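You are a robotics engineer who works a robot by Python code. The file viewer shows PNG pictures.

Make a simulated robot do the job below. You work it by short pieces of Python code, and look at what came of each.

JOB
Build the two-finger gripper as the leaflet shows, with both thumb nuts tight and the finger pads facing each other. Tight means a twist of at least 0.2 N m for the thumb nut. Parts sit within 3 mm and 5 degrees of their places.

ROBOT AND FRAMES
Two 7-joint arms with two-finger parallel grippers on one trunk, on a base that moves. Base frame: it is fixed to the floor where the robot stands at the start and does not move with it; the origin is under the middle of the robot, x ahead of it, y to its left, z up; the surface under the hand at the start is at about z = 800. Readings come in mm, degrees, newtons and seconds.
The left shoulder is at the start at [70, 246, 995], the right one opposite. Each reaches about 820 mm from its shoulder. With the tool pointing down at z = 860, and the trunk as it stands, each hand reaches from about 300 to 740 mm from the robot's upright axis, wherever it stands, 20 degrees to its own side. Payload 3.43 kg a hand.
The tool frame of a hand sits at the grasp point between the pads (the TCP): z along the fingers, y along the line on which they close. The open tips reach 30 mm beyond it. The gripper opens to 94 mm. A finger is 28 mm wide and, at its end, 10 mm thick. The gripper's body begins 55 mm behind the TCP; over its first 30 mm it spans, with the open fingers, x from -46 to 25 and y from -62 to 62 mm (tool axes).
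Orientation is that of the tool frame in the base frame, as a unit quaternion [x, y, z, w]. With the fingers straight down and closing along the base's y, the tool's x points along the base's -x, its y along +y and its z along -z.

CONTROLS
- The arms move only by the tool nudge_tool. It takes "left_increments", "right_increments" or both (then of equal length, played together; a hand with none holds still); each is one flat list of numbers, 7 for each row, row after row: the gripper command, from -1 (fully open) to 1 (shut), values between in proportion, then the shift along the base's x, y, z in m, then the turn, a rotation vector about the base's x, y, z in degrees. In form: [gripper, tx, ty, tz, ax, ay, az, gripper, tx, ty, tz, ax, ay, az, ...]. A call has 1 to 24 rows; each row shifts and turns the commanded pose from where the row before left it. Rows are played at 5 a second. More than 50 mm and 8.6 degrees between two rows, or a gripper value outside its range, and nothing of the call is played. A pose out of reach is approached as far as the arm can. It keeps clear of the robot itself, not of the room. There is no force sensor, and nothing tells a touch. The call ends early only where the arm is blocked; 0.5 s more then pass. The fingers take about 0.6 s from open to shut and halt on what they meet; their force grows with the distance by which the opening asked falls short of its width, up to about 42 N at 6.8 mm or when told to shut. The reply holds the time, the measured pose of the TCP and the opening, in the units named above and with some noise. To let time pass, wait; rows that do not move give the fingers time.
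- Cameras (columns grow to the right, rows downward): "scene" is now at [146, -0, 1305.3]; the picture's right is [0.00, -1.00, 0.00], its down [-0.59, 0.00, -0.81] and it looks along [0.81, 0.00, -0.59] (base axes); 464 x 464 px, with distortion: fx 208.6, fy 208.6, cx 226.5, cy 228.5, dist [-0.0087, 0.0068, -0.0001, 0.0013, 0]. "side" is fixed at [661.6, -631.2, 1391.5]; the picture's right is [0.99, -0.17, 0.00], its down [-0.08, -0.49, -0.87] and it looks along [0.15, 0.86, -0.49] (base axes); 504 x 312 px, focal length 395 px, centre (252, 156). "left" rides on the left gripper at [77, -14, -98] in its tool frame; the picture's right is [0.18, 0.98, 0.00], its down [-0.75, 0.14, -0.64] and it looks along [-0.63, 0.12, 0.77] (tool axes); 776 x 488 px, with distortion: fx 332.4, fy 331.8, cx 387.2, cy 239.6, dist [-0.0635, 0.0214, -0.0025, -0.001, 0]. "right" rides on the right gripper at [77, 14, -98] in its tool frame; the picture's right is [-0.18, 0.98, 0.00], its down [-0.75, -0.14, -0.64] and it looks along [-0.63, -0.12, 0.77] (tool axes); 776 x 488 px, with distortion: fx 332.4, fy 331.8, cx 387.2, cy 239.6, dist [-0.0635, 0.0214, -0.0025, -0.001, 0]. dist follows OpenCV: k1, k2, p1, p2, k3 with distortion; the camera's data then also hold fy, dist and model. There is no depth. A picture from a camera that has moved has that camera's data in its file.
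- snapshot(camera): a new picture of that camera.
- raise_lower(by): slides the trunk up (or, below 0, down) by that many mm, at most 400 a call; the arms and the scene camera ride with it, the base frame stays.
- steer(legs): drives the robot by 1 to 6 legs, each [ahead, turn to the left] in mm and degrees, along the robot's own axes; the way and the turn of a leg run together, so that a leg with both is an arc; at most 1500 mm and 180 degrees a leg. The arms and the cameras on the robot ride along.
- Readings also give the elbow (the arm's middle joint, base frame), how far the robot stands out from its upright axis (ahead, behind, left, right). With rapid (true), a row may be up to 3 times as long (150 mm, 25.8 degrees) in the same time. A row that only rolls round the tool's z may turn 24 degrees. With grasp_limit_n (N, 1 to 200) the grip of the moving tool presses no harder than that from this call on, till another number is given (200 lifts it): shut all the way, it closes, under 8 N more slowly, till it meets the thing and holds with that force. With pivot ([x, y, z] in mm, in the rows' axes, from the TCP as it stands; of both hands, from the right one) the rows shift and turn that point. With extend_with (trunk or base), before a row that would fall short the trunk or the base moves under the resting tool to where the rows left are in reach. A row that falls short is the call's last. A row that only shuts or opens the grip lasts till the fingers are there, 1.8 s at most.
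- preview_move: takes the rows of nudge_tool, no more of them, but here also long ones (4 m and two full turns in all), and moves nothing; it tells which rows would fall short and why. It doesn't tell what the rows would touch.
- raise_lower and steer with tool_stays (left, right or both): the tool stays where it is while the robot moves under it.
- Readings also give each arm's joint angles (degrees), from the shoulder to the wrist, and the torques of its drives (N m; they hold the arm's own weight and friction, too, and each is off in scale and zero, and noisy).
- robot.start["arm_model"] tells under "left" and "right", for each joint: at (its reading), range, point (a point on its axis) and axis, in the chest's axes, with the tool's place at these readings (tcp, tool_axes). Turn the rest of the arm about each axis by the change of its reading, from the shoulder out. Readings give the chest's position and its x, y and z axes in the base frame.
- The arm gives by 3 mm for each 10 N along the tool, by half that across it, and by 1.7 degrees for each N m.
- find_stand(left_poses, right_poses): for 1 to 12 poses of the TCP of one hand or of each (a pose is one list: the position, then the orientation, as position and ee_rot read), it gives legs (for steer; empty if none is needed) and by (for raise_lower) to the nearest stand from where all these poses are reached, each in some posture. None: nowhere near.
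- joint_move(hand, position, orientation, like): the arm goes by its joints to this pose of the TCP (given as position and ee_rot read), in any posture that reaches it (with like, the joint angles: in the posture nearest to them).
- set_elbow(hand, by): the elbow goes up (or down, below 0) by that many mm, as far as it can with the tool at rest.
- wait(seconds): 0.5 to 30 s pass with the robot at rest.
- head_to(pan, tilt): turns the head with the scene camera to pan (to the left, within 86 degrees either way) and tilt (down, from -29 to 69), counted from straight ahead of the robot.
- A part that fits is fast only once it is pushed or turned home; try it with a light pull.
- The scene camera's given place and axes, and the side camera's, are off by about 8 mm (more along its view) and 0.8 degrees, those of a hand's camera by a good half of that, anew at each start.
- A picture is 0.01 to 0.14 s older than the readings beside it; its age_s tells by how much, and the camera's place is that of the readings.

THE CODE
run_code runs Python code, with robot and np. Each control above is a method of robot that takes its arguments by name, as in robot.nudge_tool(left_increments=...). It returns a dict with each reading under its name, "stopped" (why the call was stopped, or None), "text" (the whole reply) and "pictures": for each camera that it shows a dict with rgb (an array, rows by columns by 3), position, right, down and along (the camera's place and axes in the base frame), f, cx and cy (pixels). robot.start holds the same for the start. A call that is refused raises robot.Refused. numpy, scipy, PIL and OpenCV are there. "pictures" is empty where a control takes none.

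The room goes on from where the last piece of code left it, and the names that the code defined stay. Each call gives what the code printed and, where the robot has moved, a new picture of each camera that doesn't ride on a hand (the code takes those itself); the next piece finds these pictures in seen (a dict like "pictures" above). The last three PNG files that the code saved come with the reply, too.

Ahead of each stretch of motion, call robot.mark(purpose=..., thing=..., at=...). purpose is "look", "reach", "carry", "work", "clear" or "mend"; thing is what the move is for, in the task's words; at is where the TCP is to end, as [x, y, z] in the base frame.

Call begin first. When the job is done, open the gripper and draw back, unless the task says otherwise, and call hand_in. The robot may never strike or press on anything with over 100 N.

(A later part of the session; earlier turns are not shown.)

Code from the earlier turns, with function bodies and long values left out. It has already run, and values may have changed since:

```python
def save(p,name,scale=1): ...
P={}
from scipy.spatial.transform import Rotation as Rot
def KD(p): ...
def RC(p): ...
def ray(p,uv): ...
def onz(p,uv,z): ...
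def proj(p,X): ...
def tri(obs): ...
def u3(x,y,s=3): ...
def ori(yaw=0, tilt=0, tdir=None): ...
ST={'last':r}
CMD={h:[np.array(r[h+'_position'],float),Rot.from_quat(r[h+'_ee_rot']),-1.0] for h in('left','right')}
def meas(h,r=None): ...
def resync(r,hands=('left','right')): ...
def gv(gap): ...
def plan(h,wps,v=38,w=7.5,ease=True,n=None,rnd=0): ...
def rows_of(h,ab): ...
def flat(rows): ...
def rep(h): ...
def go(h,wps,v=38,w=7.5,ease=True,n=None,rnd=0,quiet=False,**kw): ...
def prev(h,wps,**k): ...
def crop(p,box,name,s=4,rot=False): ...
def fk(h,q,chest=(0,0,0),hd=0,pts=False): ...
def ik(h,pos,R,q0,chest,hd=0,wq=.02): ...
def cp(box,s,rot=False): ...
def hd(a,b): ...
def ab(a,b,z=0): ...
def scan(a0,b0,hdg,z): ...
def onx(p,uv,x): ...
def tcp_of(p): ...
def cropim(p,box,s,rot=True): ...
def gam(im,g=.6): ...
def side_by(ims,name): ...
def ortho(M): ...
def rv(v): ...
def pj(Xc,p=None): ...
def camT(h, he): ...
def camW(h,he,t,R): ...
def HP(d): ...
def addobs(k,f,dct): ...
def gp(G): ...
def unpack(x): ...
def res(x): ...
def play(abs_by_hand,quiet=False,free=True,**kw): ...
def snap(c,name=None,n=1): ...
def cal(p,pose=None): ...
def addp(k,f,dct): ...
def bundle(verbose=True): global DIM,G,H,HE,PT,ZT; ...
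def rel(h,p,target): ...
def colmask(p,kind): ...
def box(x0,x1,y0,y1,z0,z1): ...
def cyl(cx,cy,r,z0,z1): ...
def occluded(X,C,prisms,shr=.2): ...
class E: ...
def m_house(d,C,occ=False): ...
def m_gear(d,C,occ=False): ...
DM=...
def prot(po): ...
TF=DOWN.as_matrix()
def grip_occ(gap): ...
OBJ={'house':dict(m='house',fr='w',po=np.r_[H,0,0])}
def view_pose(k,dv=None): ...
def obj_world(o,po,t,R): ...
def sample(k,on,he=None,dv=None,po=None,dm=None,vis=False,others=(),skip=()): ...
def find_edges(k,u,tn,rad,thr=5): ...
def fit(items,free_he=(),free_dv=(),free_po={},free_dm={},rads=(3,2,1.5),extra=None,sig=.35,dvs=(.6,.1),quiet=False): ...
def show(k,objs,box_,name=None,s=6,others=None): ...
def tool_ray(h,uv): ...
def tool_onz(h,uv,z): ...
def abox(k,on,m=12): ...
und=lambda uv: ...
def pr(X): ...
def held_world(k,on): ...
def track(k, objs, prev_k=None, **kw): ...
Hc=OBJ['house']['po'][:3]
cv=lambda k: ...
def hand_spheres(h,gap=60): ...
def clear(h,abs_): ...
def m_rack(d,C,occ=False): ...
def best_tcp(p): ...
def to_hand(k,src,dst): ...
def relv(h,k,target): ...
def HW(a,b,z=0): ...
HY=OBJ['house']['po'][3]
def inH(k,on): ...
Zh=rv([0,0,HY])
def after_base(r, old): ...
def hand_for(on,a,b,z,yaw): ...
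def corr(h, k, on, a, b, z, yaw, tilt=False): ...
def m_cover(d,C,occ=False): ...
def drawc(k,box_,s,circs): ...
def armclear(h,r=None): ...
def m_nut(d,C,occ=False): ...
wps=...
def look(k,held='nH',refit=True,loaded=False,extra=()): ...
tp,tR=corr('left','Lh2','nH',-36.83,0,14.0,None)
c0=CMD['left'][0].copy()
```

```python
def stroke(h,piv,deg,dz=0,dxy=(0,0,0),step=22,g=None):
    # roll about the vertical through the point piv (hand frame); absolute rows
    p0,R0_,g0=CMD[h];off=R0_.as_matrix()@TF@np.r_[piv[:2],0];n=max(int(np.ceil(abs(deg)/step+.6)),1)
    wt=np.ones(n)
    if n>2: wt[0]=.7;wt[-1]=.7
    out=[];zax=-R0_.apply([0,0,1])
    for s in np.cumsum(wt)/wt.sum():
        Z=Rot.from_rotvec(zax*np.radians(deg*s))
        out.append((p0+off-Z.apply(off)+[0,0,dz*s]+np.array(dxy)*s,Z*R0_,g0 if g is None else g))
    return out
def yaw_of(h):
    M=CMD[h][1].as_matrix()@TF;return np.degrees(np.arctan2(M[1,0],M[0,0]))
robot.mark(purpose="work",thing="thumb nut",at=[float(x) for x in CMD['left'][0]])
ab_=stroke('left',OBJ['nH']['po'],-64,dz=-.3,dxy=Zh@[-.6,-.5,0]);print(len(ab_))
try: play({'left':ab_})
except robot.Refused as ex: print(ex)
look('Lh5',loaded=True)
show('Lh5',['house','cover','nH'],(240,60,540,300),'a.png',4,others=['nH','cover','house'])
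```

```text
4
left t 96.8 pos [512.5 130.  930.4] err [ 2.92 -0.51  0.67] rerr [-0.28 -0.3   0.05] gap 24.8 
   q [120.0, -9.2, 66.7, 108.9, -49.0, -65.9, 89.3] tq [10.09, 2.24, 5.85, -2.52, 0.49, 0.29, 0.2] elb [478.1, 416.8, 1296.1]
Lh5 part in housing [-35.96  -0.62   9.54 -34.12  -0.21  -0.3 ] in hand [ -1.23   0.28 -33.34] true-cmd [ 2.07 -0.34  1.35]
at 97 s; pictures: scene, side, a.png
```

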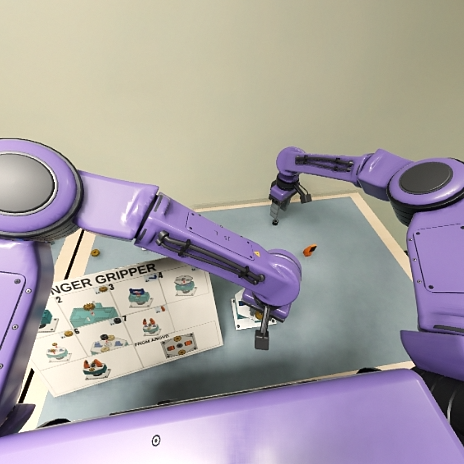

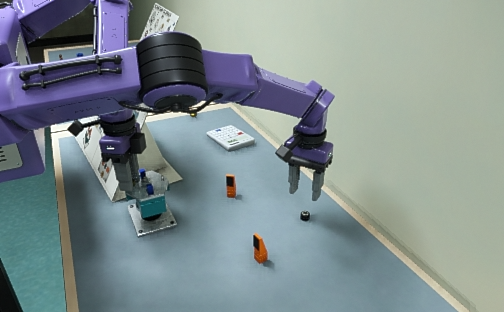

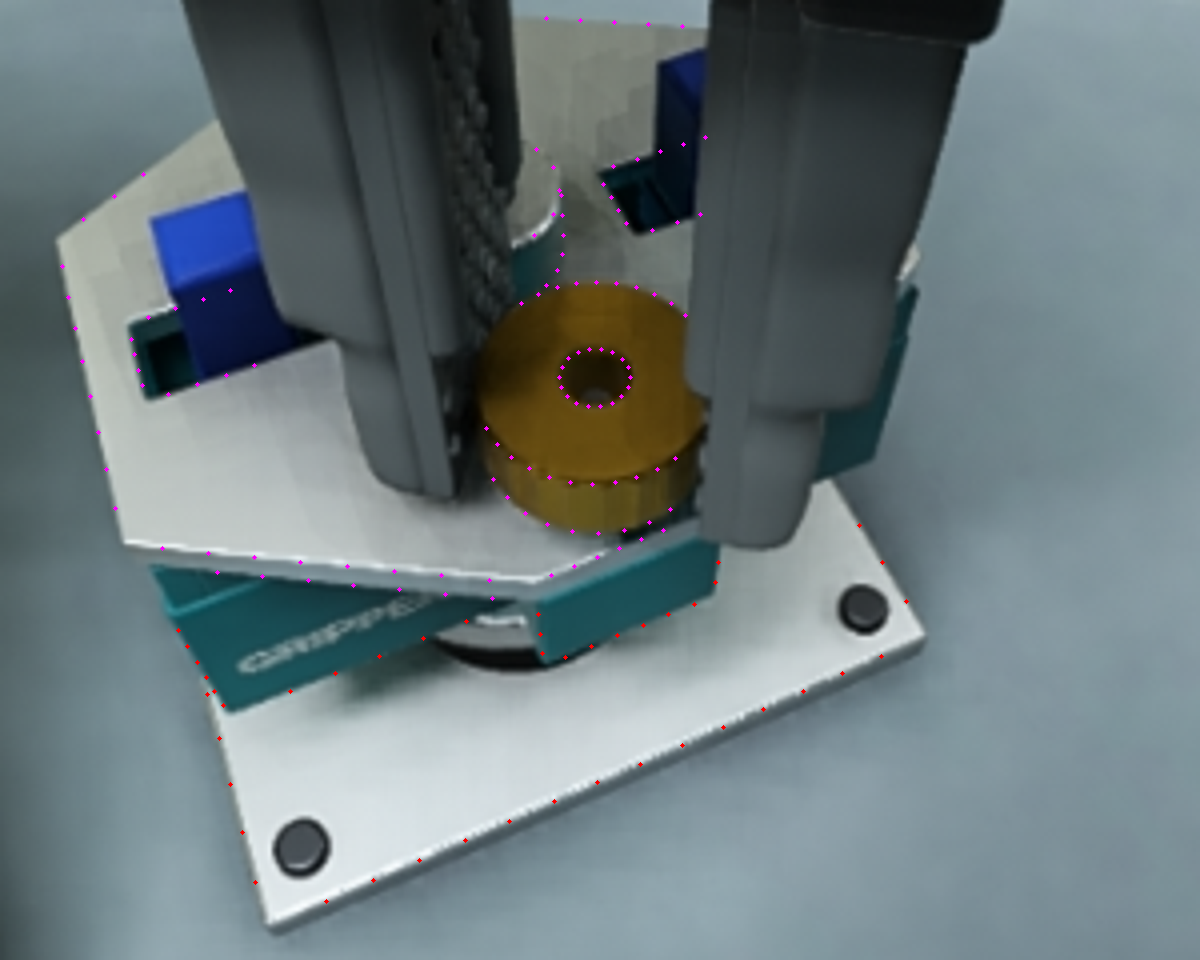

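```python
DM['nut'].update(r=12.9,h=14.,hb=3.5)
for k in('Ln1','Ln2','Ln3'): P[k]['dv']=np.zeros(6)
for n in('n1','n2'): OBJ[n]['po'][:2]-=[.8,.3]
fit([(k,n) for k in('Ln1','Ln2','Ln3') for n in('n1','n2')],free_dv=['Ln1','Ln2','Ln3'],free_po={'n1':[3,3,0,0,0,0],'n2':[3,3,0,0,0,0]},free_dm={'nut':['rh','h','hb']},rads=(3,2,1.3),dvs=(.5,.1))
print(to_hand('Ln3','n2','tmp'))
def drawn(k,box_,s):
    p=OBJ['n1']['po'][:3];d=DM['nut'];I=np.eye(3)
    return drawc(k,box_,s,[(p+[0,0,d['h']],I,d['r'],(255,0,255)),(p+[0,0,d['hb']],I,d['r'],(255,0,0)),(p,I,6,(0,255,0))])
side_by([drawn('Rg4',(715,450,760,485),16),drawn('R1',(320,315,347,340),20)],'a.png')
crop(P['Lleaf'],(500,0,550,30),'b.png',24,True)
```

```text
Ln1 n1 73 med|e| 0.13 dv [-0.21 -0.58 -0.56 -0.1  -0.04  0.05]
Ln1 n2 73 med|e| 0.17 dv [-0.21 -0.58 -0.56 -0.1  -0.04  0.05]
Ln2 n1 73 med|e| 0.23 dv [-0.14  0.54  0.44  0.01 -0.02 -0.05]
Ln2 n2 73 med|e| 0.23 dv [-0.14  0.54  0.44  0.01 -0.02 -0.05]
Ln3 n1 72 med|e| 0.33 dv [ 0.33  0.08 -0.18  0.02 -0.03  0.  ]
Ln3 n2 71 med|e| 0.16 dv [ 0.33  0.08 -0.18  0.02 -0.03  0.  ]
n1 [665.34 712.64 800.1    0.     0.     0.  ]
n2 [717.74 664.73 800.1    0.     0.     0.  ]
nut {'r': 12.9, 'h': 14.64, 'rh': 3.75, 'hb': 4.07}
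[ -2.26   0.52 -33.97 -19.98   0.     0.17]
at 97 s; pictures: a.png, b.png
```

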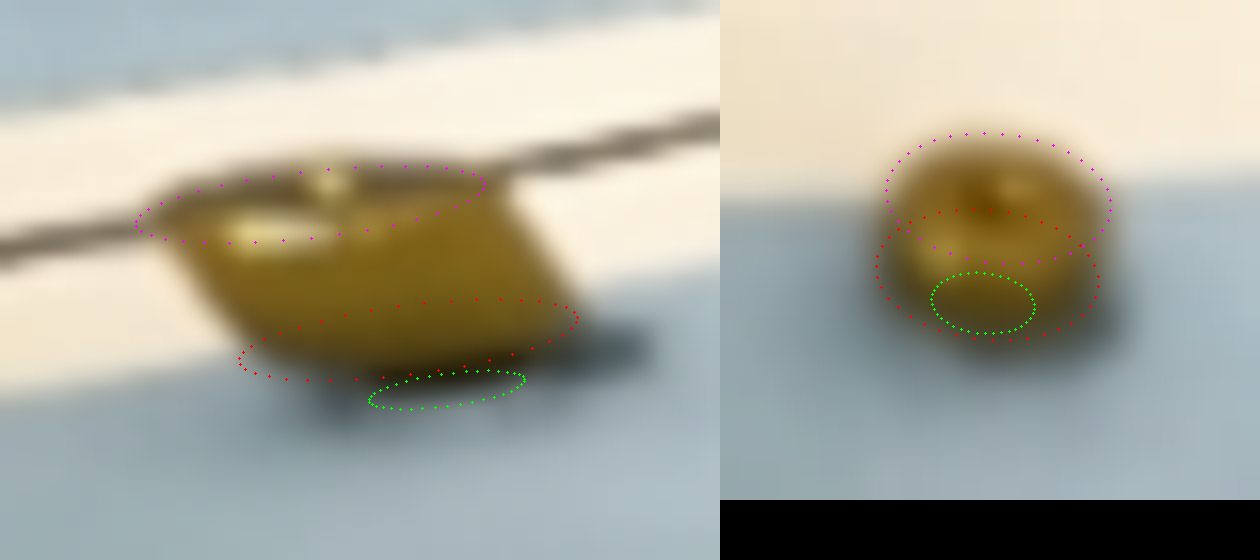

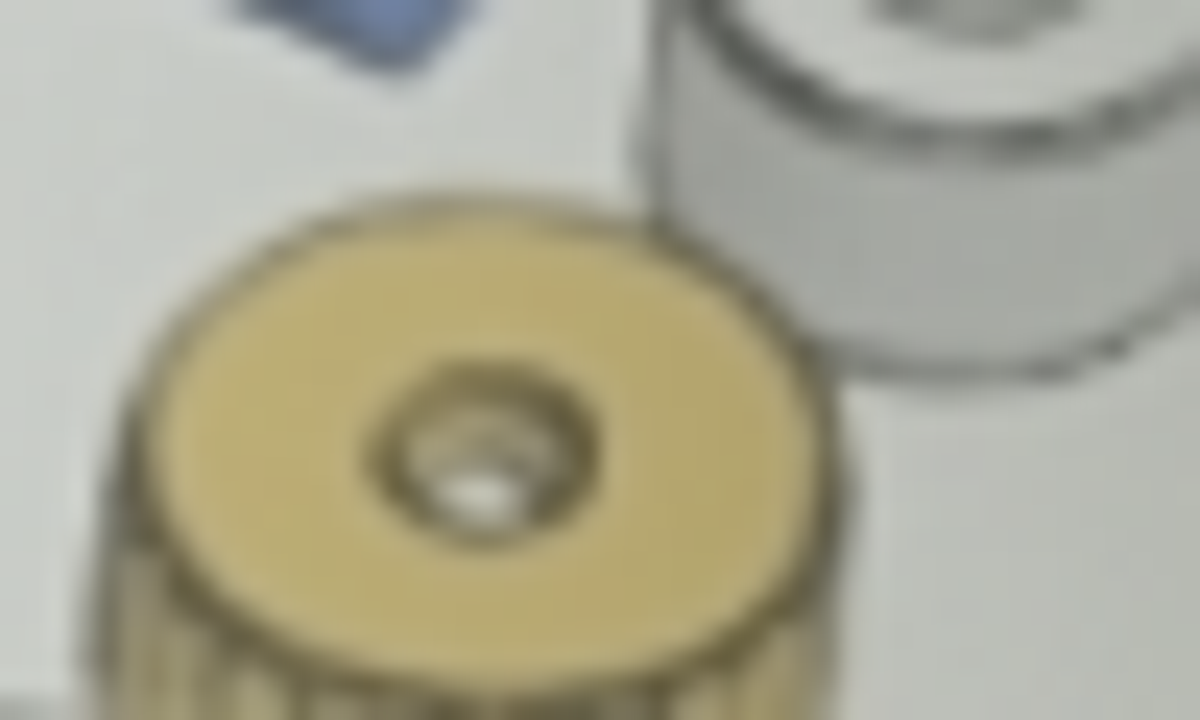

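```python
OBJ['nH']['po'][:3]=[-2.2,.1,-33.97];fit([('Lh5','nH')],free_po={'nH':[2,2,0,0,0,0]},rads=(3,1.5),quiet=True);print(inH('Lh5','nH'))
OFFL=np.array([1.0,-.55,.2])
def rollpath(h,p1,y1,lift=0,step=22,g=None,R1=None):
    # roll to absolute yaw y1 (unwrapped, in YAW[h]) and shift to p1
    p0,R0_,g0=CMD[h];deg=y1-YAW[h];n=max(int(np.ceil(abs(deg)/step+.6)),1);wt=np.ones(n)
    if n>2: wt[0]=.7;wt[-1]=.7
    out=[];zax=-R0_.apply([0,0,1])
    for s in np.cumsum(wt)/wt.sum():
        out.append((p0+s*(p1-p0)+[0,0,lift*min(1,s*5,(1-s)*5)],Rot.from_rotvec(zax*np.radians(deg*s))*R0_,g0 if g is None else g))
    return out
YAW={'left':yaw_of('left')};print(YAW)
def roll(h,p1,y1,lift=0,step=22,**kw):
    a=rollpath(h,np.array(p1,float),y1,lift,step);r=play({h:a},**kw);YAW[h]=y1;return r
def tcpH(k):
    t,R=view_pose(k);return rv([0,0,HY]).T@(t-Hc)
Hc=OBJ['house']['po'][:3]
OBJ['nA']=dict(m='nut',fr='w',po=np.r_[HW(-36.83,0,8.9),0,0,0])
def looknut(k,on,extra=(),loaded=False):
    look(k,held=None,extra=(on,)+tuple(extra),loaded=loaded)
    fit([(k,on)],free_po={on:[0,0,3,0,0,0]},rads=(4,2,1.3),quiet=True)
    print(k,'tcp',tcpH(k),'nut z',round(OBJ[on]['po'][2]-Hc[2],2),'true-cmd',view_pose(k)[0]-P[k]['cmd0'][0],'q7',ST['last'][P[k]['cam']+'_joint angles'][6],'tq7',ST['last'][P[k]['cam']+'_joint torques'][6])
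go('left',[(None,None,gv(32))],n=1,quiet=True)
looknut('Lh6','nA')
PA=HW(-36.83,0,47.2)-OFFL
roll('left',PA,HY+35)
looknut('Lh7','nA')
test=rollpath('left',PA,HY-265);print(clear('left',test))
print(robot.preview_move(left_increments=flat(rows_of('left',test)))['text'])
side_by([show(k,['house','cover','nA'],(300,120,480,280),None,4,others=['nA','cover','house']) for k in('Lh6','Lh7')],'a.png')
```

```text
[-36.93  -0.26   8.9  -34.12  -0.21  -0.3 ]
{'left': np.float64(-17.999999999999996)}
Lh6 tcp [-37.15  -1.52  40.64] nut z 8.95 true-cmd [ 0.29 -0.96 -0.9 ] q7 89.0 tq7 0.22
left t 98.7 pos [509.4 130.5 934.1] err [ 0.64 -1.15 -1.09] rerr [0.   0.   0.08] gap 31.6 
   q [134.3, -15.6, 61.2, 109.3, -35.1, -52.8, 145.1] tq [11.38, 6.69, 4.27, -6.31, -0.02, 0.06, 0.26] elb [445.0, 373.9, 1342.4]
Lh7 tcp [-37.56   0.28  46.08] nut z 8.87 true-cmd [ 0.22 -0.48 -0.92] q7 145.1 tq7 0.26
[74 63 57 59 66 79 52 32 32 54 61 57 61 71 80]
every row is in reach
at 99 s; pictures: scene, side, a.png
```

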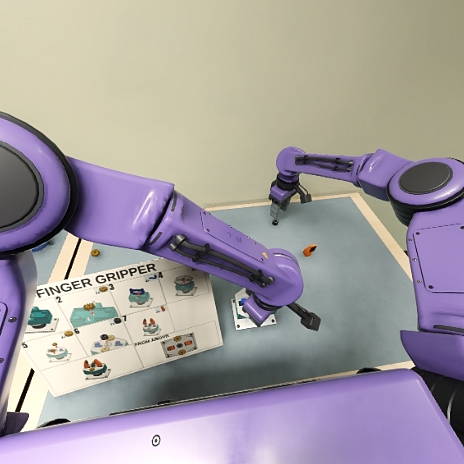

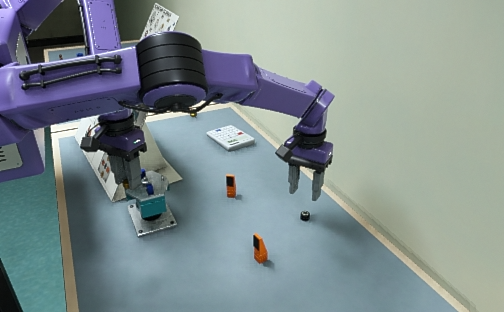

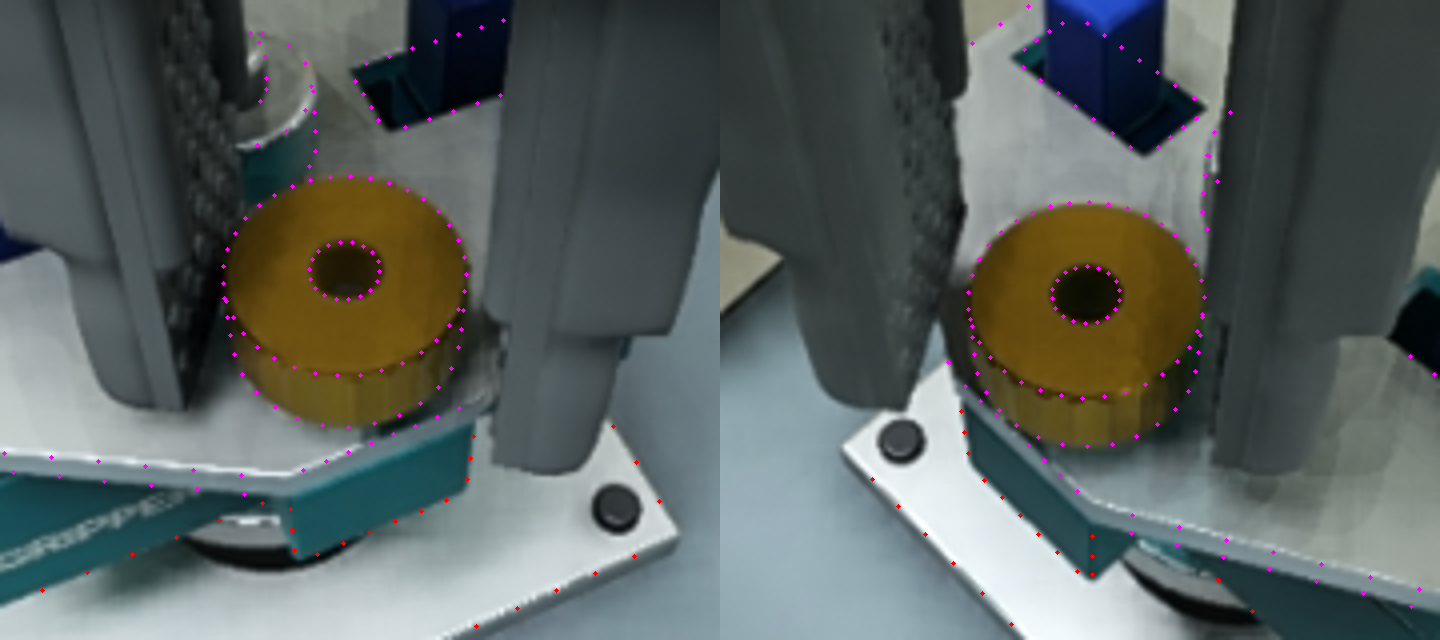

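```python
PA=CMD['left'][0]+Zh@[.6,-.2,1.4]
go('left',[(PA,None,None)],n=1,quiet=True)
go('left',[(None,None,1)],n=1,grasp_limit_n=18)
for y in(-55,-145,-215):
    roll('left',PA+[0,0,-.2*(35-y)/90],HY+y);c=armclear('left');print(y,c)
    if min(c)<135: break
looknut('Lh8','nA',loaded=True)
show('Lh8',['house','cover','nA'],(240,60,540,300),'a.png',4,others=['nA','cover','house'])
```

```text
left t 99.9 pos [510.9 132.1 935.8] err [ 1.51  0.48 -0.79] rerr [-0.1  -0.05  0.08] gap 25.0 
   q [134.4, -15.3, 61.2, 109.2, -34.9, -53.1, 144.9] tq [11.09, 6.29, 4.68, -4.95, 0.19, 0.07, 0.28] elb [440.9, 377.5, 1344.9]
left t 101.5 pos [511.6 130.8 936.4] err [ 2.21 -0.82  0.01] rerr [-0.01 -0.36 -0.11] gap 24.6 
   q [114.3, -6.4, 70.3, 109.3, -52.1, -73.3, 72.9] tq [12.6, 4.7, 6.43, -3.68, -0.2, -0.39, 0.09] elb [489.6, 432.6, 1274.2]
-55 [202, 144]
left t 103.0 pos [511.3 131.  936.3] err [ 1.91 -0.62  0.11] rerr [-0.2   0.16 -0.02] gap 24.6 
   q [98.4, -1.6, 79.5, 109.3, -58.1, -91.8, -7.6] tq [13.53, 1.96, 7.55, -2.96, -0.04, -0.56, 0.15] elb [503.2, 459.7, 1199.0]
-145 [134, 115]
Lh8 tcp [-37.17  -0.31  47.44] nut z 8.51 true-cmd [ 0.13 -0.92 -0.56] q7 -7.6 tq7 0.15
at 103 s; pictures: scene, side, a.png
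```

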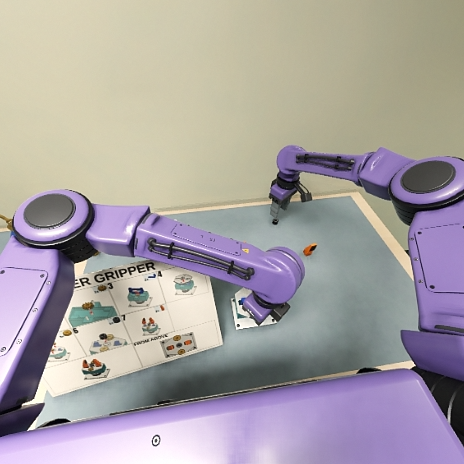

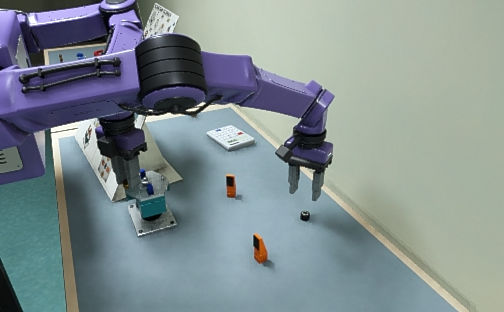

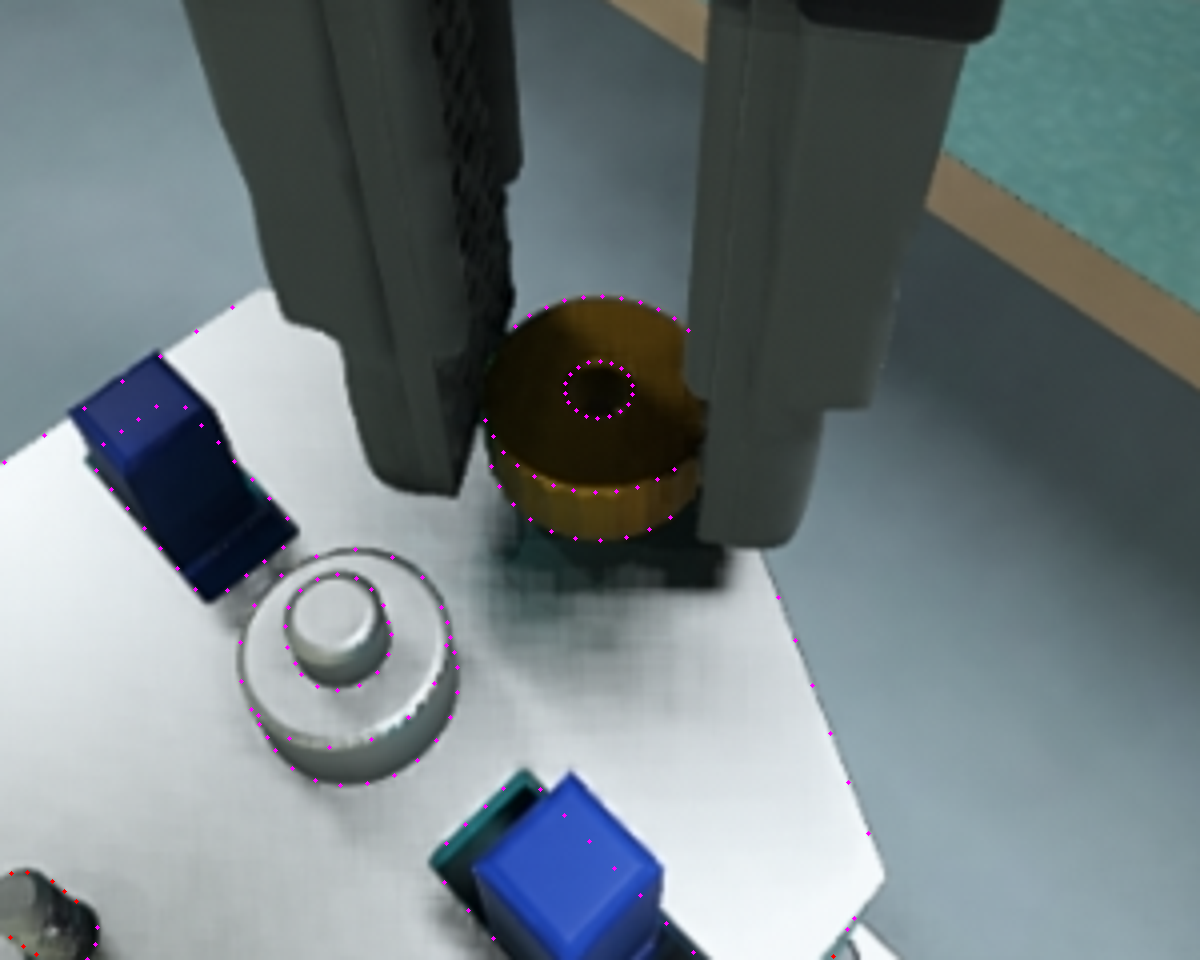

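```python
go('left',[(None,None,gv(32))],n=1,quiet=True)
roll('left',PA,HY+45,lift=3,step=23.5)
looknut('Lh9','nA');print(armclear('left'))
side_by([cropim(P[k],(330,150,450,260),6) for k in('Lh7','Lh9')],'a.png')
```

```text
left t 106.5 pos [511.6 130.6 936.9] err [ 2.21 -1.02  0.31] rerr [0.04 0.16 0.24] gap 31.7 
   q [135.5, -15.4, 61.6, 109.0, -33.0, -53.6, 154.1] tq [11.74, 6.84, 4.28, -5.43, -0.13, 0.04, 0.27] elb [440.0, 377.7, 1344.3]
Lh9 tcp [-36.59  -0.51  48.01] nut z 8.38 true-cmd [ 0.74 -0.95 -0.39] q7 154.1 tq7 0.27
[264, 166]
at 106 s; pictures: scene, side, a.png
```

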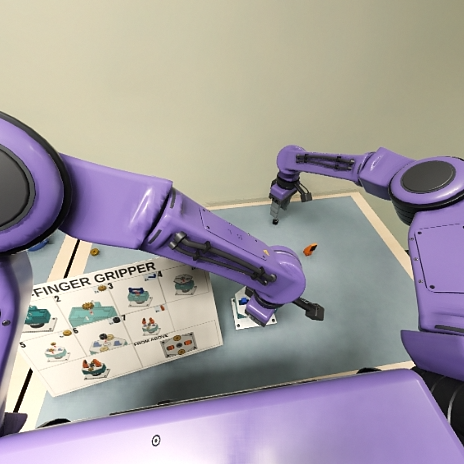

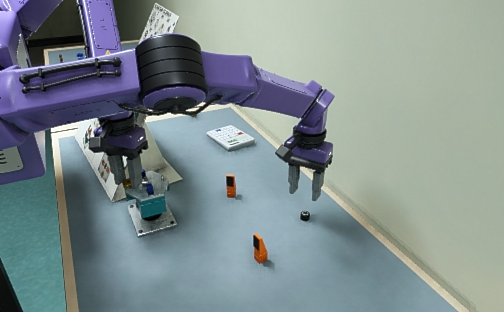

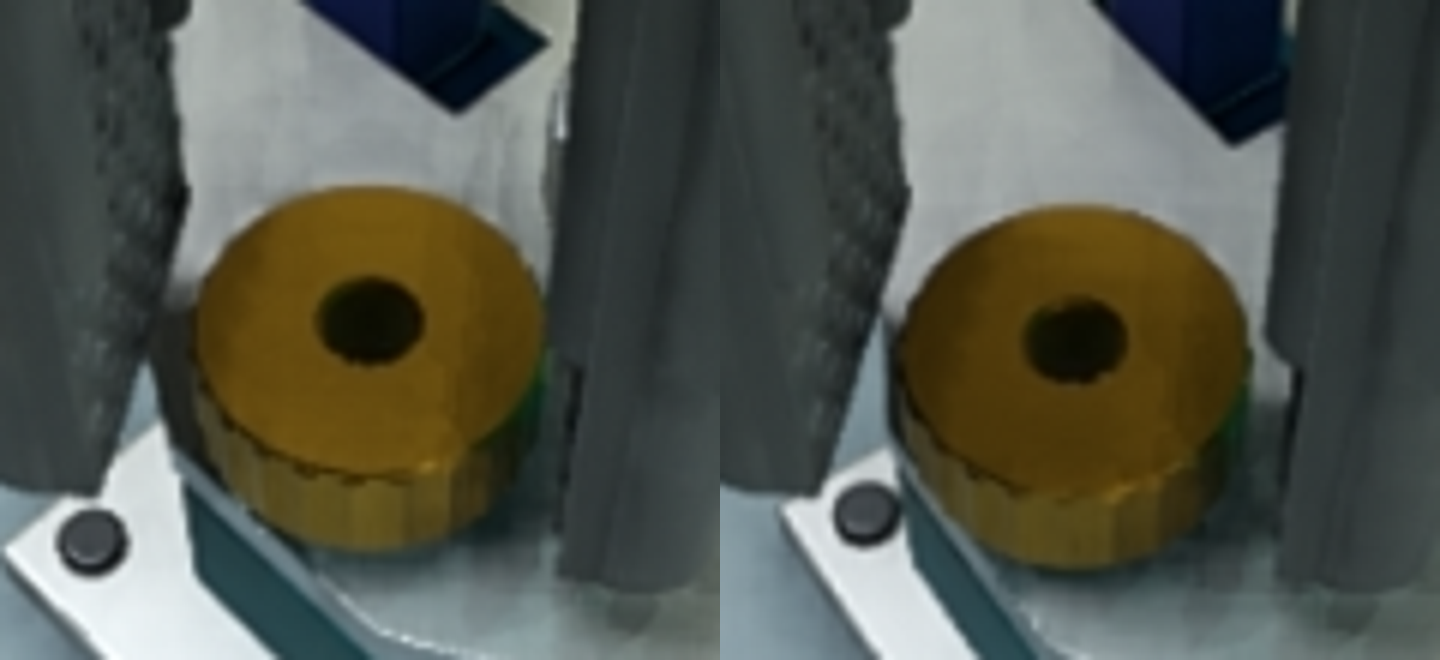

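```python
PA=PA+[0,0,-.5];cnt=9
def cycle(h,Pc,y0,y1,on,dz=-.45,extra=(),lift=3):
    global cnt
    go(h,[(None,None,1)],n=1,quiet=True);r0=ST['last']
    r=roll(h,Pc+[0,0,dz],HY+y1,step=23.5,quiet=True)
    p,R=meas(h);lag=np.degrees((R*CMD[h][1].inv()).as_rotvec())[2]
    t=r[h+'_joint torques'][6];print('gap',r0[h+'_finger_gap'],r[h+'_finger_gap'],'tq7',r0[h+'_joint torques'][6],'->',t,'lag',round(lag,2),'err',p-CMD[h][0],armclear(h),r['stopped'])
    return t
def back(h,Pc,y0,on,extra=(),lift=3):
    global cnt
    go(h,[(None,None,gv(32))],n=1,quiet=True)
    roll(h,Pc,HY+y0,lift=lift,step=23.5,quiet=True);cnt+=1
    looknut(h[0].upper()+'s%d'%cnt,on,extra);return OBJ[on]['po'][2]-Hc[2]
for i in range(4):
    t=cycle('left',PA,45,-150,'nA')
    if abs(t-.17)>.18 or ST['last']['stopped'] or ST['last']['left_finger_gap']<23: break
    z=back('left',PA,45,'nA')
k='Ls%d'%cnt
show(k,['house','cover','nA'],(300,120,480,280),'a.png',6,others=['nA','cover','house'])
```

```text
gap 24.9 24.6 tq7 0.25 -> 0.12 lag -0.05 err [ 1.91 -0.72  0.86] [116, 105] None
Ls10 tcp [-36.48   0.06  47.02] nut z 7.8 true-cmd [ 0.68 -0.37 -0.88] q7 155.1 tq7 0.29
gap 25.0 25.1 tq7 0.12 -> 0.18 lag 0.05 err [ 2.11 -0.62  0.86] [116, 105] None
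Ls11 tcp [-36.85   0.24  47.64] nut z 7.28 true-cmd [ 0.28 -0.3  -0.26] q7 155.0 tq7 0.12
gap 24.9 24.9 tq7 0.15 -> 0.17 lag 0.05 err [ 0.41 -0.72  0.56] [115, 104] None
Ls12 tcp [-36.43   0.25  47.53] nut z 6.7 true-cmd [ 0.69 -0.17 -0.37] q7 155.3 tq7 0.17
gap 25.4 24.6 tq7 0.19 -> 0.17 lag 0.05 err [ 1.41 -0.22 -0.14] [115, 104] None
Ls13 tcp [-36.64  -0.39  47.74] nut z 6.17 true-cmd [ 0.66 -0.85 -0.16] q7 156.9 tq7 0.22
at 132 s; pictures: scene, side, a.png
```

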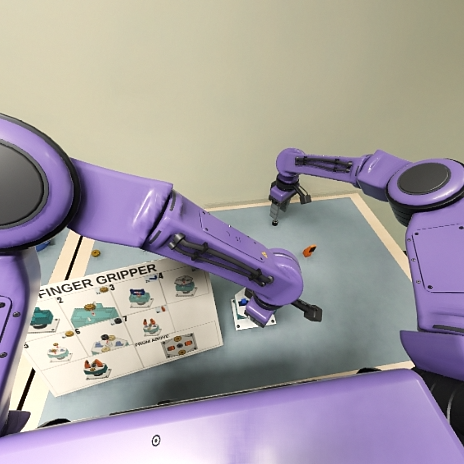

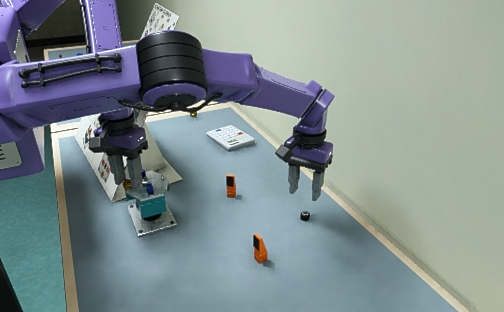

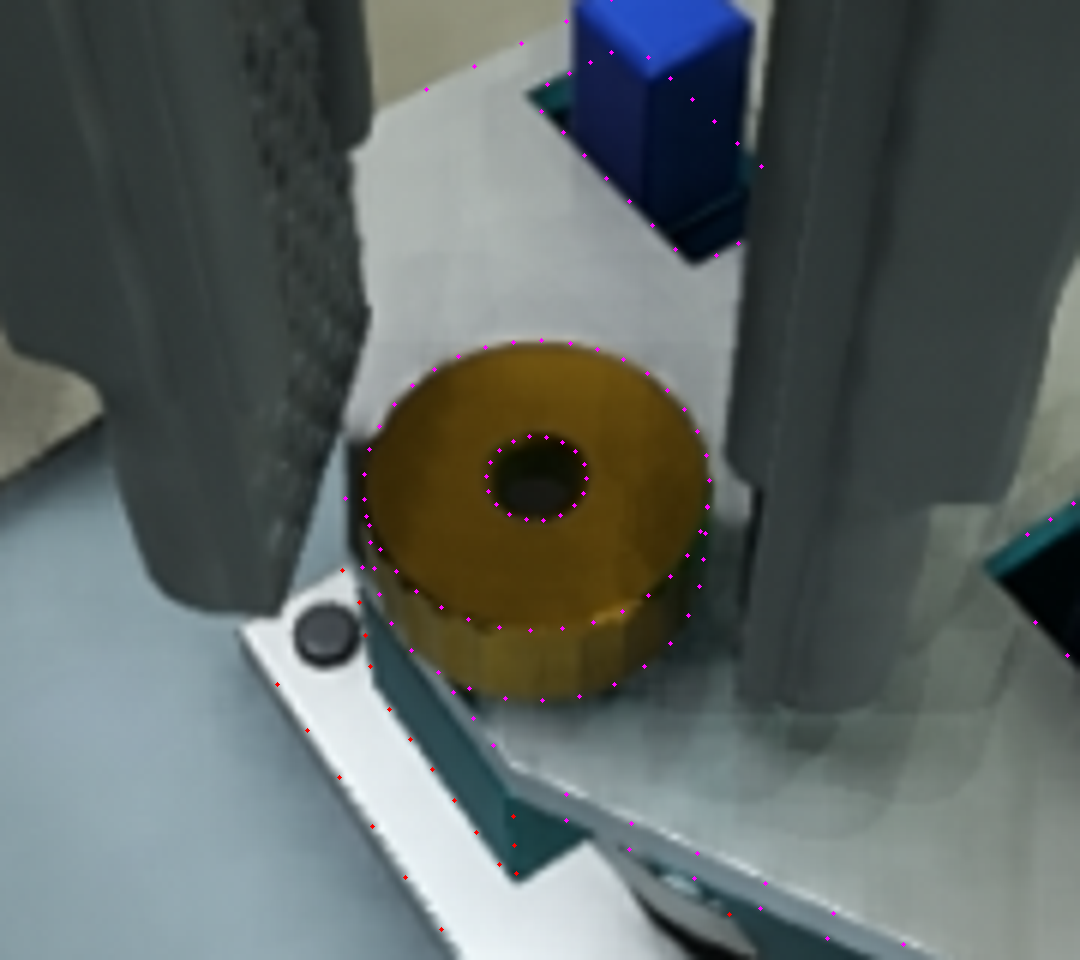

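```python
PA=PA+[0,0,-.4]
for i in range(4):
    t=cycle('left',PA,45,-150,'nA')
    if abs(t-.17)>.15 or ST['last']['stopped'] or ST['last']['left_finger_gap']<23:
        cnt+=1;looknut('Ls%d'%cnt,'nA',loaded=True);break
    z=back('left',PA,45,'nA')
k='Ls%d'%cnt
show(k,['house','cover','nA'],(300,120,480,280),'a.png',6,others=['nA','cover','house'])
```

```text
gap 24.9 25.1 tq7 0.23 -> 0.11 lag 0.05 err [ 1.91 -1.12 -0.84] [115, 104] None
Ls14 tcp [-36.94  -0.29  47.37] nut z 5.6 true-cmd [ 0.35 -0.84 -0.13] q7 156.2 tq7 0.22
gap 24.9 24.7 tq7 0.18 -> 0.16 lag 0.05 err [ 2.21 -1.22  0.76] [115, 105] None
Ls15 tcp [-36.43  -0.35  47.72] nut z 5.02 true-cmd [ 0.85 -0.75  0.22] q7 153.9 tq7 0.25
gap 25.2 24.6 tq7 0.13 -> 0.14 lag 0.16 err [ 2.31 -1.12  0.56] [116, 105] None
Ls16 tcp [-36.74  -0.1   47.28] nut z 4.91 true-cmd [ 0.48 -0.59 -0.22] q7 155.7 tq7 0.23
gap 25.3 24.9 tq7 0.17 -> 0.28 lag 0.2 err [ 1.31 -0.32  0.46] [116, 105] None
Ls17 tcp [-37.04   0.4   47.36] nut z 4.87 true-cmd [ 0.05 -0.2  -0.14] q7 156.3 tq7 0.23
at 158 s; pictures: scene, side, a.png
```

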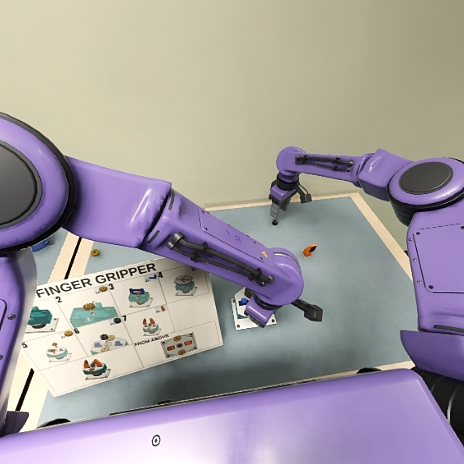

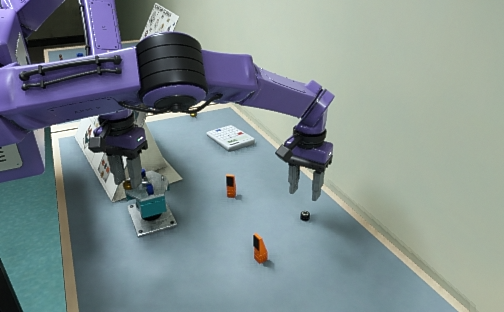

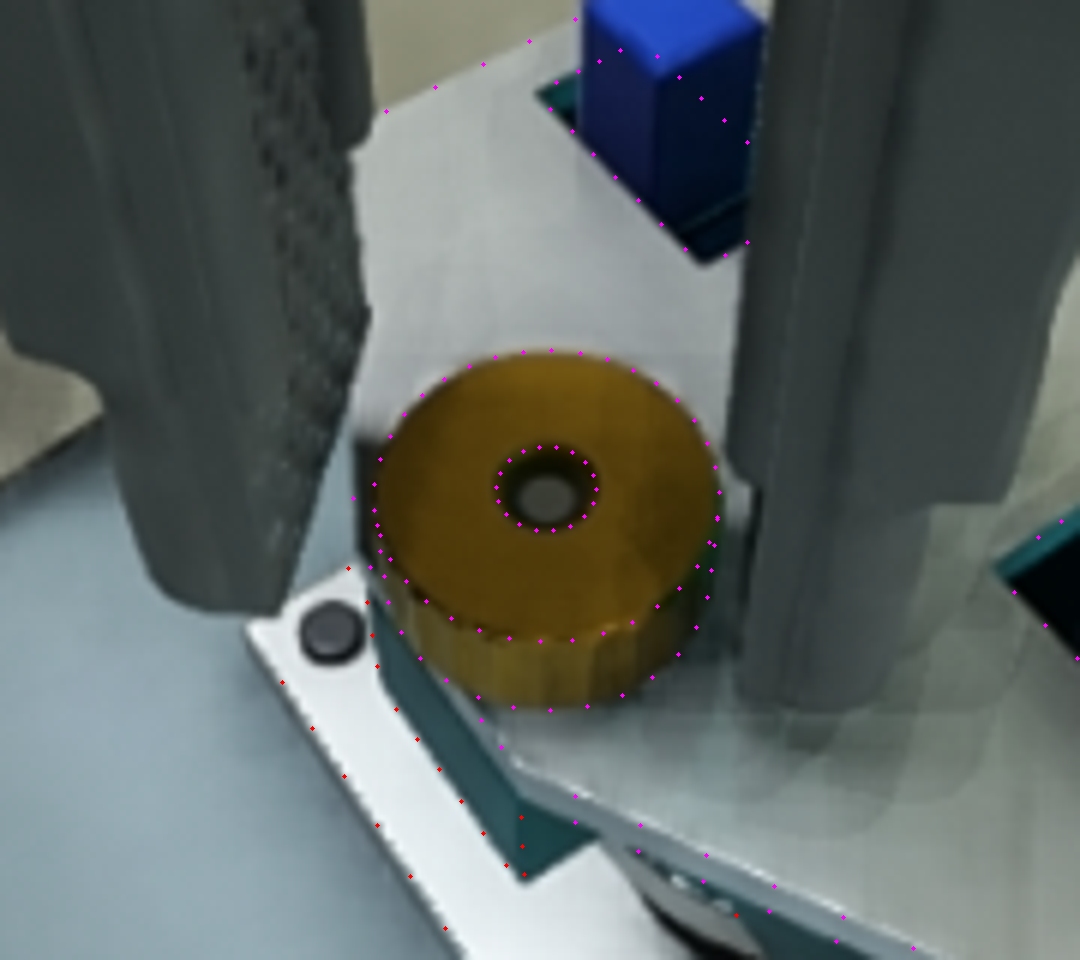

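```python
PD=PA+[0,0,-6.5]
roll('left',PD,HY+32,quiet=True)
go('left',[(None,None,1)],n=1,grasp_limit_n=35)
snap('left','Lt0',4)
r=roll('left',PD,HY+12,step=8)
snap('left','Lt1',4)
side_by([cropim(P[k],(345,165,435,265),8) for k in('Lt0','Lt1')],'a.png')
```

```text
left t 159.4 pos [510.3 131.4 929. ] err [ 0.91 -0.22 -0.19] rerr [-0.1  -0.05  0.21] gap 24.5 
   q [129.9, -14.0, 62.2, 108.9, -39.8, -56.0, 146.3] tq [11.94, 5.8, 5.03, -5.93, -0.19, 0.09, 0.23] elb [456.9, 389.0, 1331.5]
left t 160.7 pos [510.6 131.4 928.9] err [ 1.21 -0.22 -0.29] rerr [ 0.03 -0.11  0.5 ] gap 24.3 
   q [126.0, -11.9, 64.0, 109.1, -43.9, -59.8, 130.7] tq [11.24, 5.33, 6.14, -4.05, 0.0, -0.12, -0.07] elb [467.0, 397.3, 1317.1]
at 161 s; pictures: scene, side, a.png
```

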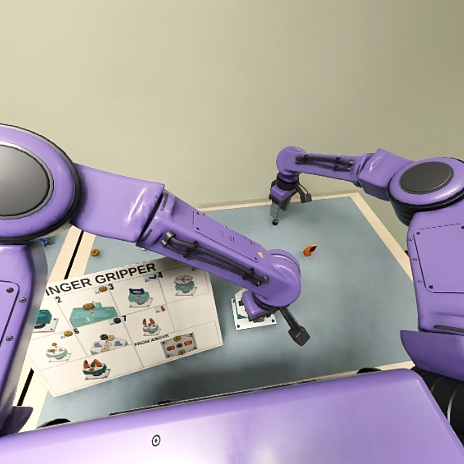

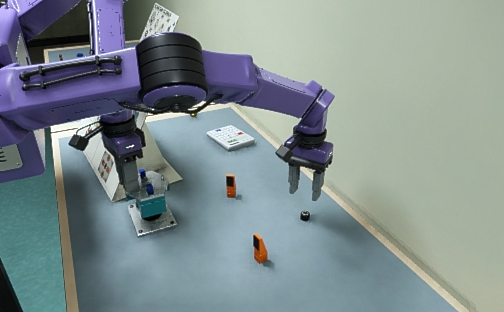

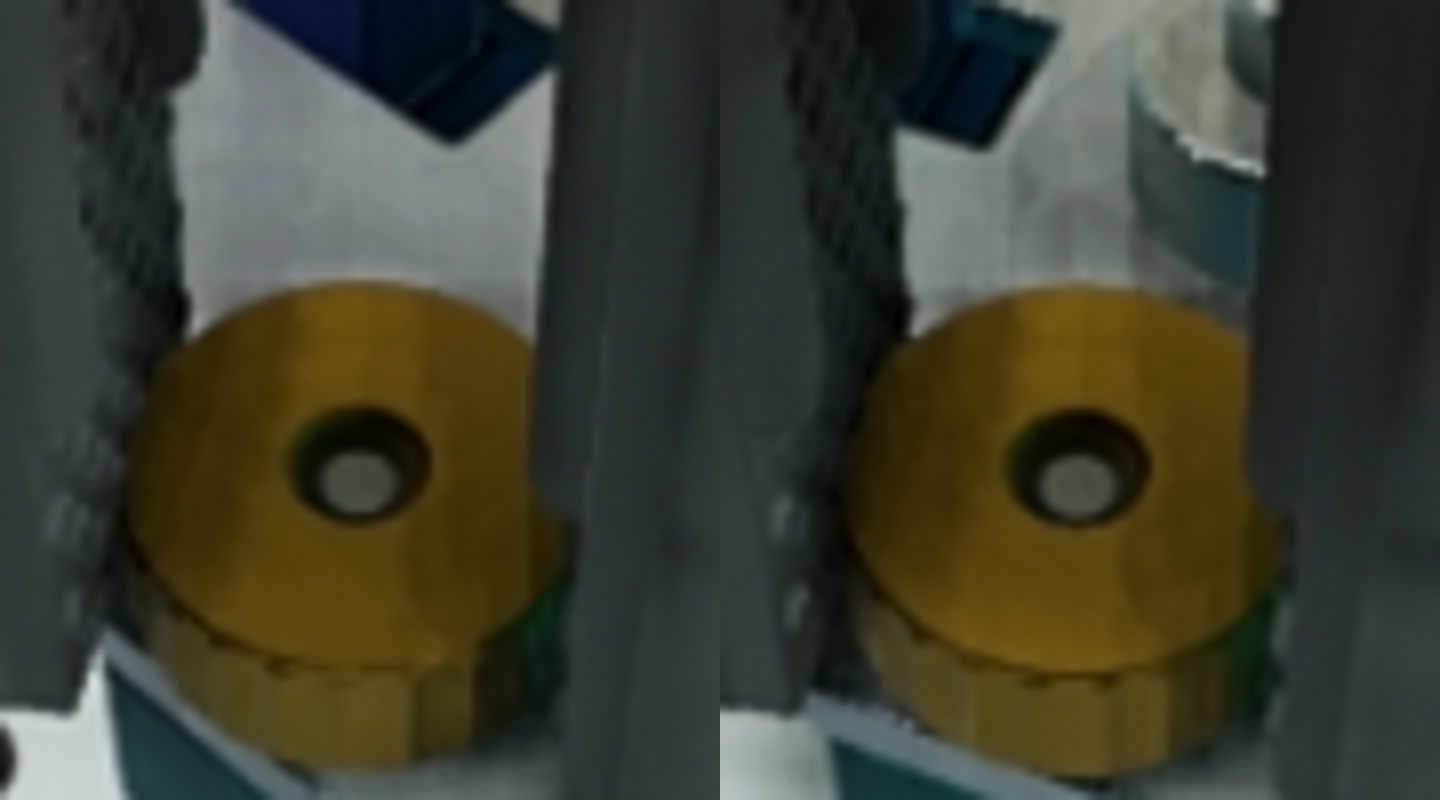

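```python
r=roll('left',PD,HY-10,step=8,grasp_limit_n=200)
snap('left','Lt2',4)
side_by([cropim(P[k],(345,165,435,265),8) for k in('Lt1','Lt2')],'a.png')
```

```text
left t 161.9 pos [510.5 131.3 928.9] err [ 1.11 -0.32 -0.29] rerr [-0.1  -0.24  0.66] gap 24.3 
   q [120.8, -9.6, 66.3, 109.1, -48.3, -65.2, 113.5] tq [11.41, 3.79, 6.63, -3.99, 0.07, 0.07, -0.11] elb [476.7, 413.0, 1299.5]
at 162 s; pictures: scene, side, a.png
```

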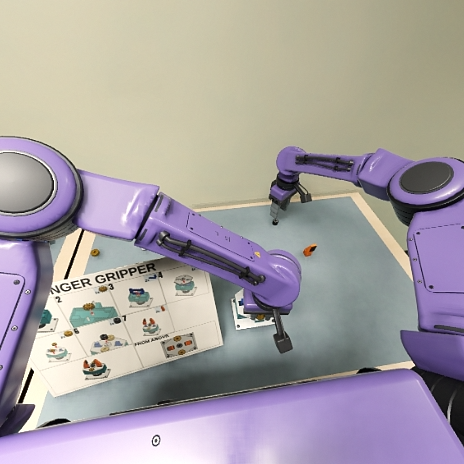

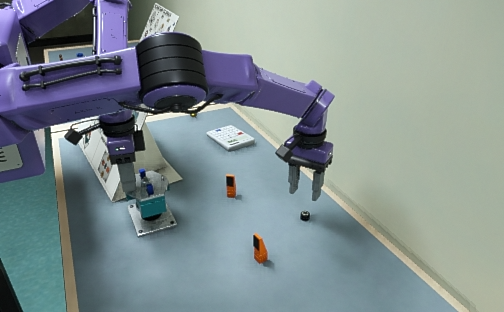

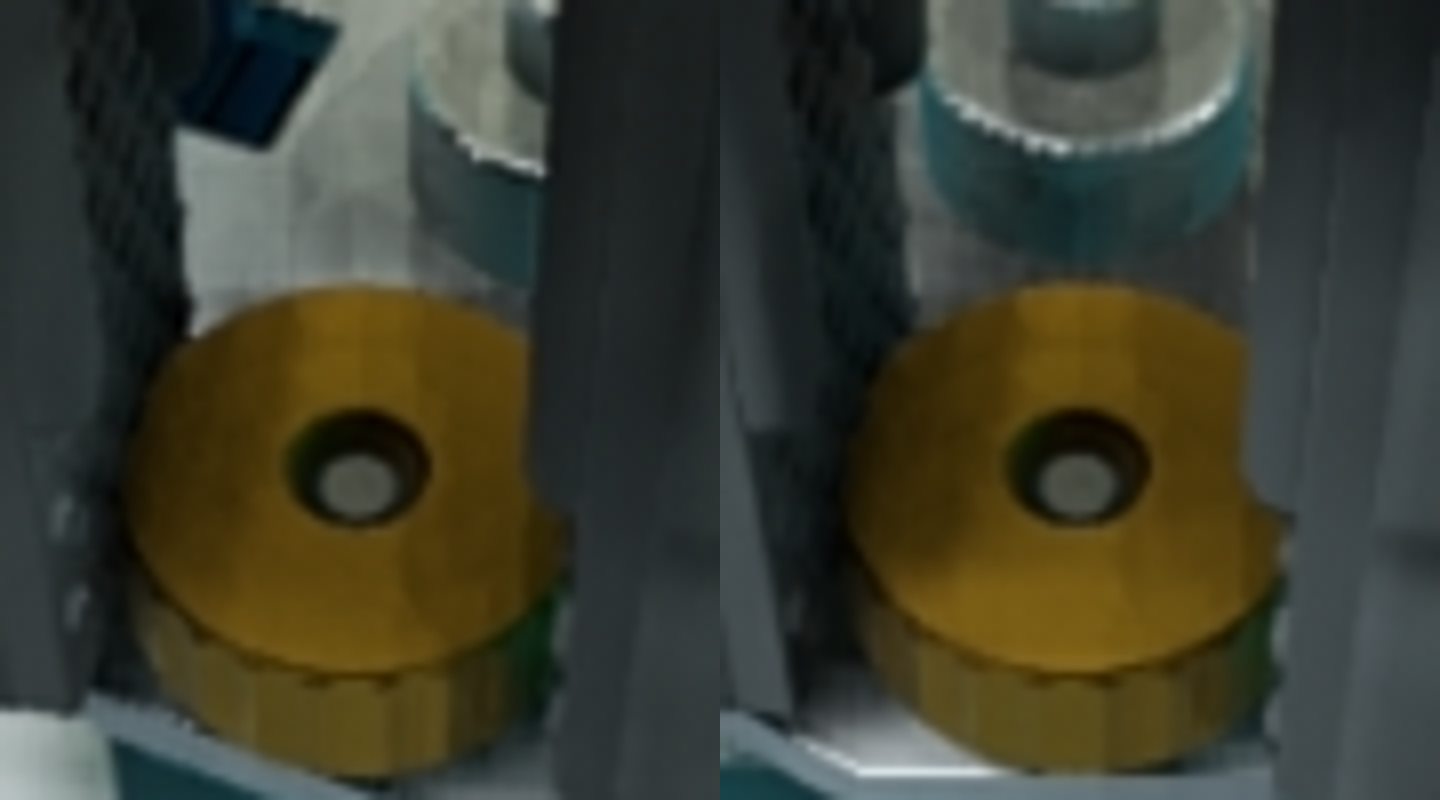

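```python
c0=CMD['left'][0].copy()
robot.mark(purpose="clear",thing="thumb nut",at=[float(x) for x in c0+[0,0,50]])
go('left',[(None,None,gv(33))],n=1)
OBJ['nA']['po'][2]=Hc[2]+4.85
po=OBJ['n1']['po']
wps=[(c0+[0,0,45],None,None),((560,125,1005),ori(25),None),((650,135,1010),ori(35),gv(46)),((730,260,1010),ori(35),None),((725,480,1010),ori(35),None),((po[0]+15,po[1]-25,940),ori(33),None),((po[0]-.3,po[1]+.5,872),ori(33),None)]
print(clear('left',plan('left',wps,rnd=1.,v=42)));pv=prev('left',wps,v=42)
robot.mark(purpose="reach",thing="second thumb nut",at=[float(po[0]),float(po[1]),835.])
go('left',wps,rnd=1.,v=42);print(armclear('left'))
snap('left','Ln5',6)
fit([('Ln5','n1')],free_po={'n1':[3,3,0,0,0,0]},rads=(4,2,1.3))
show('Ln5',['n1'],(280,80,500,280),'a.png',4)
for h in('left','right'):
    ys=np.arange(-300,300,15);print(h,dict(zip(ys.tolist(),clear(h,[(HW(36.83,0,47),ori(HY+y),gv(32)) for y in ys]).tolist())))
```

```text
left t 162.6 pos [510.6 132.  928.8] err [ 1.21  0.38 -0.39] rerr [ 0.01 -0.23 -0.03] gap 33.3 
   q [120.6, -9.6, 66.4, 109.1, -48.4, -65.3, 112.8] tq [12.06, 5.68, 6.17, -4.94, -0.07, -0.07, 0.11] elb [478.2, 412.8, 1298.1]
[ 66  74  78  78  76  73  67  62  72  88  74  68  79  93 104 112 116 121 128 135 142 151 157]
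every row is in reach
left t 167.7 pos [667.  711.8 873.3] err [ 1.96 -1.34  1.3 ] rerr [-0.11 -0.03  0.13] gap 46.3 
   q [101.5, 50.2, 52.3, 70.0, -49.7, -78.0, 53.0] tq [18.4, -2.36, 6.63, -4.51, -0.12, 0.04, 0.19] elb [358.0, 673.6, 1189.3]
[138, 97]
Ln5 n1 73 med|e| 0.22 dv None
n1 [664.36 711.8  800.1    0.     0.     0.  ]
left {-300: 60, -285: 56, -270: 56, -255: 57, -240: 61, -225: 55, -210: 47, -195: 41, -180: 39, -165: 41, -150: 44, -135: 22, -120: 5, -105: 1, -90: 14, -75: 33, -60: 54, -45: 55, -30: 47, -15: 41, 0: 39, 15: 41, 30: 47, 45: 55, 60: 60, 75: 56, 90: 56, 105: 57, 120: 61, 135: 55, 150: 47, 165: 41, 180: 39, 195: 41, 210: 44, 225: 22, 240: 5, 255: 1, 270: 14, 285: 33}
right {-300: 60, -285: 56, -270: 56, -255: 57, -240: 61, -225: 55, -210: 47, -195: 41, -180: 39, -165: 41, -150: 47, -135: 48, -120: 26, -105: 8, -90: 0, -75: 10, -60: 29, -45: 49, -30: 47, -15: 41, 0: 39, 15: 41, 30: 47, 45: 55, 60: 60, 75: 56, 90: 56, 105: 57, 120: 61, 135: 55, 150: 47, 165: 41, 180: 39, 195: 41, 210: 47, 225: 48, 240: 26, 255: 8, 270: 0, 285: 10}
at 168 s; pictures: scene, side, a.png
```

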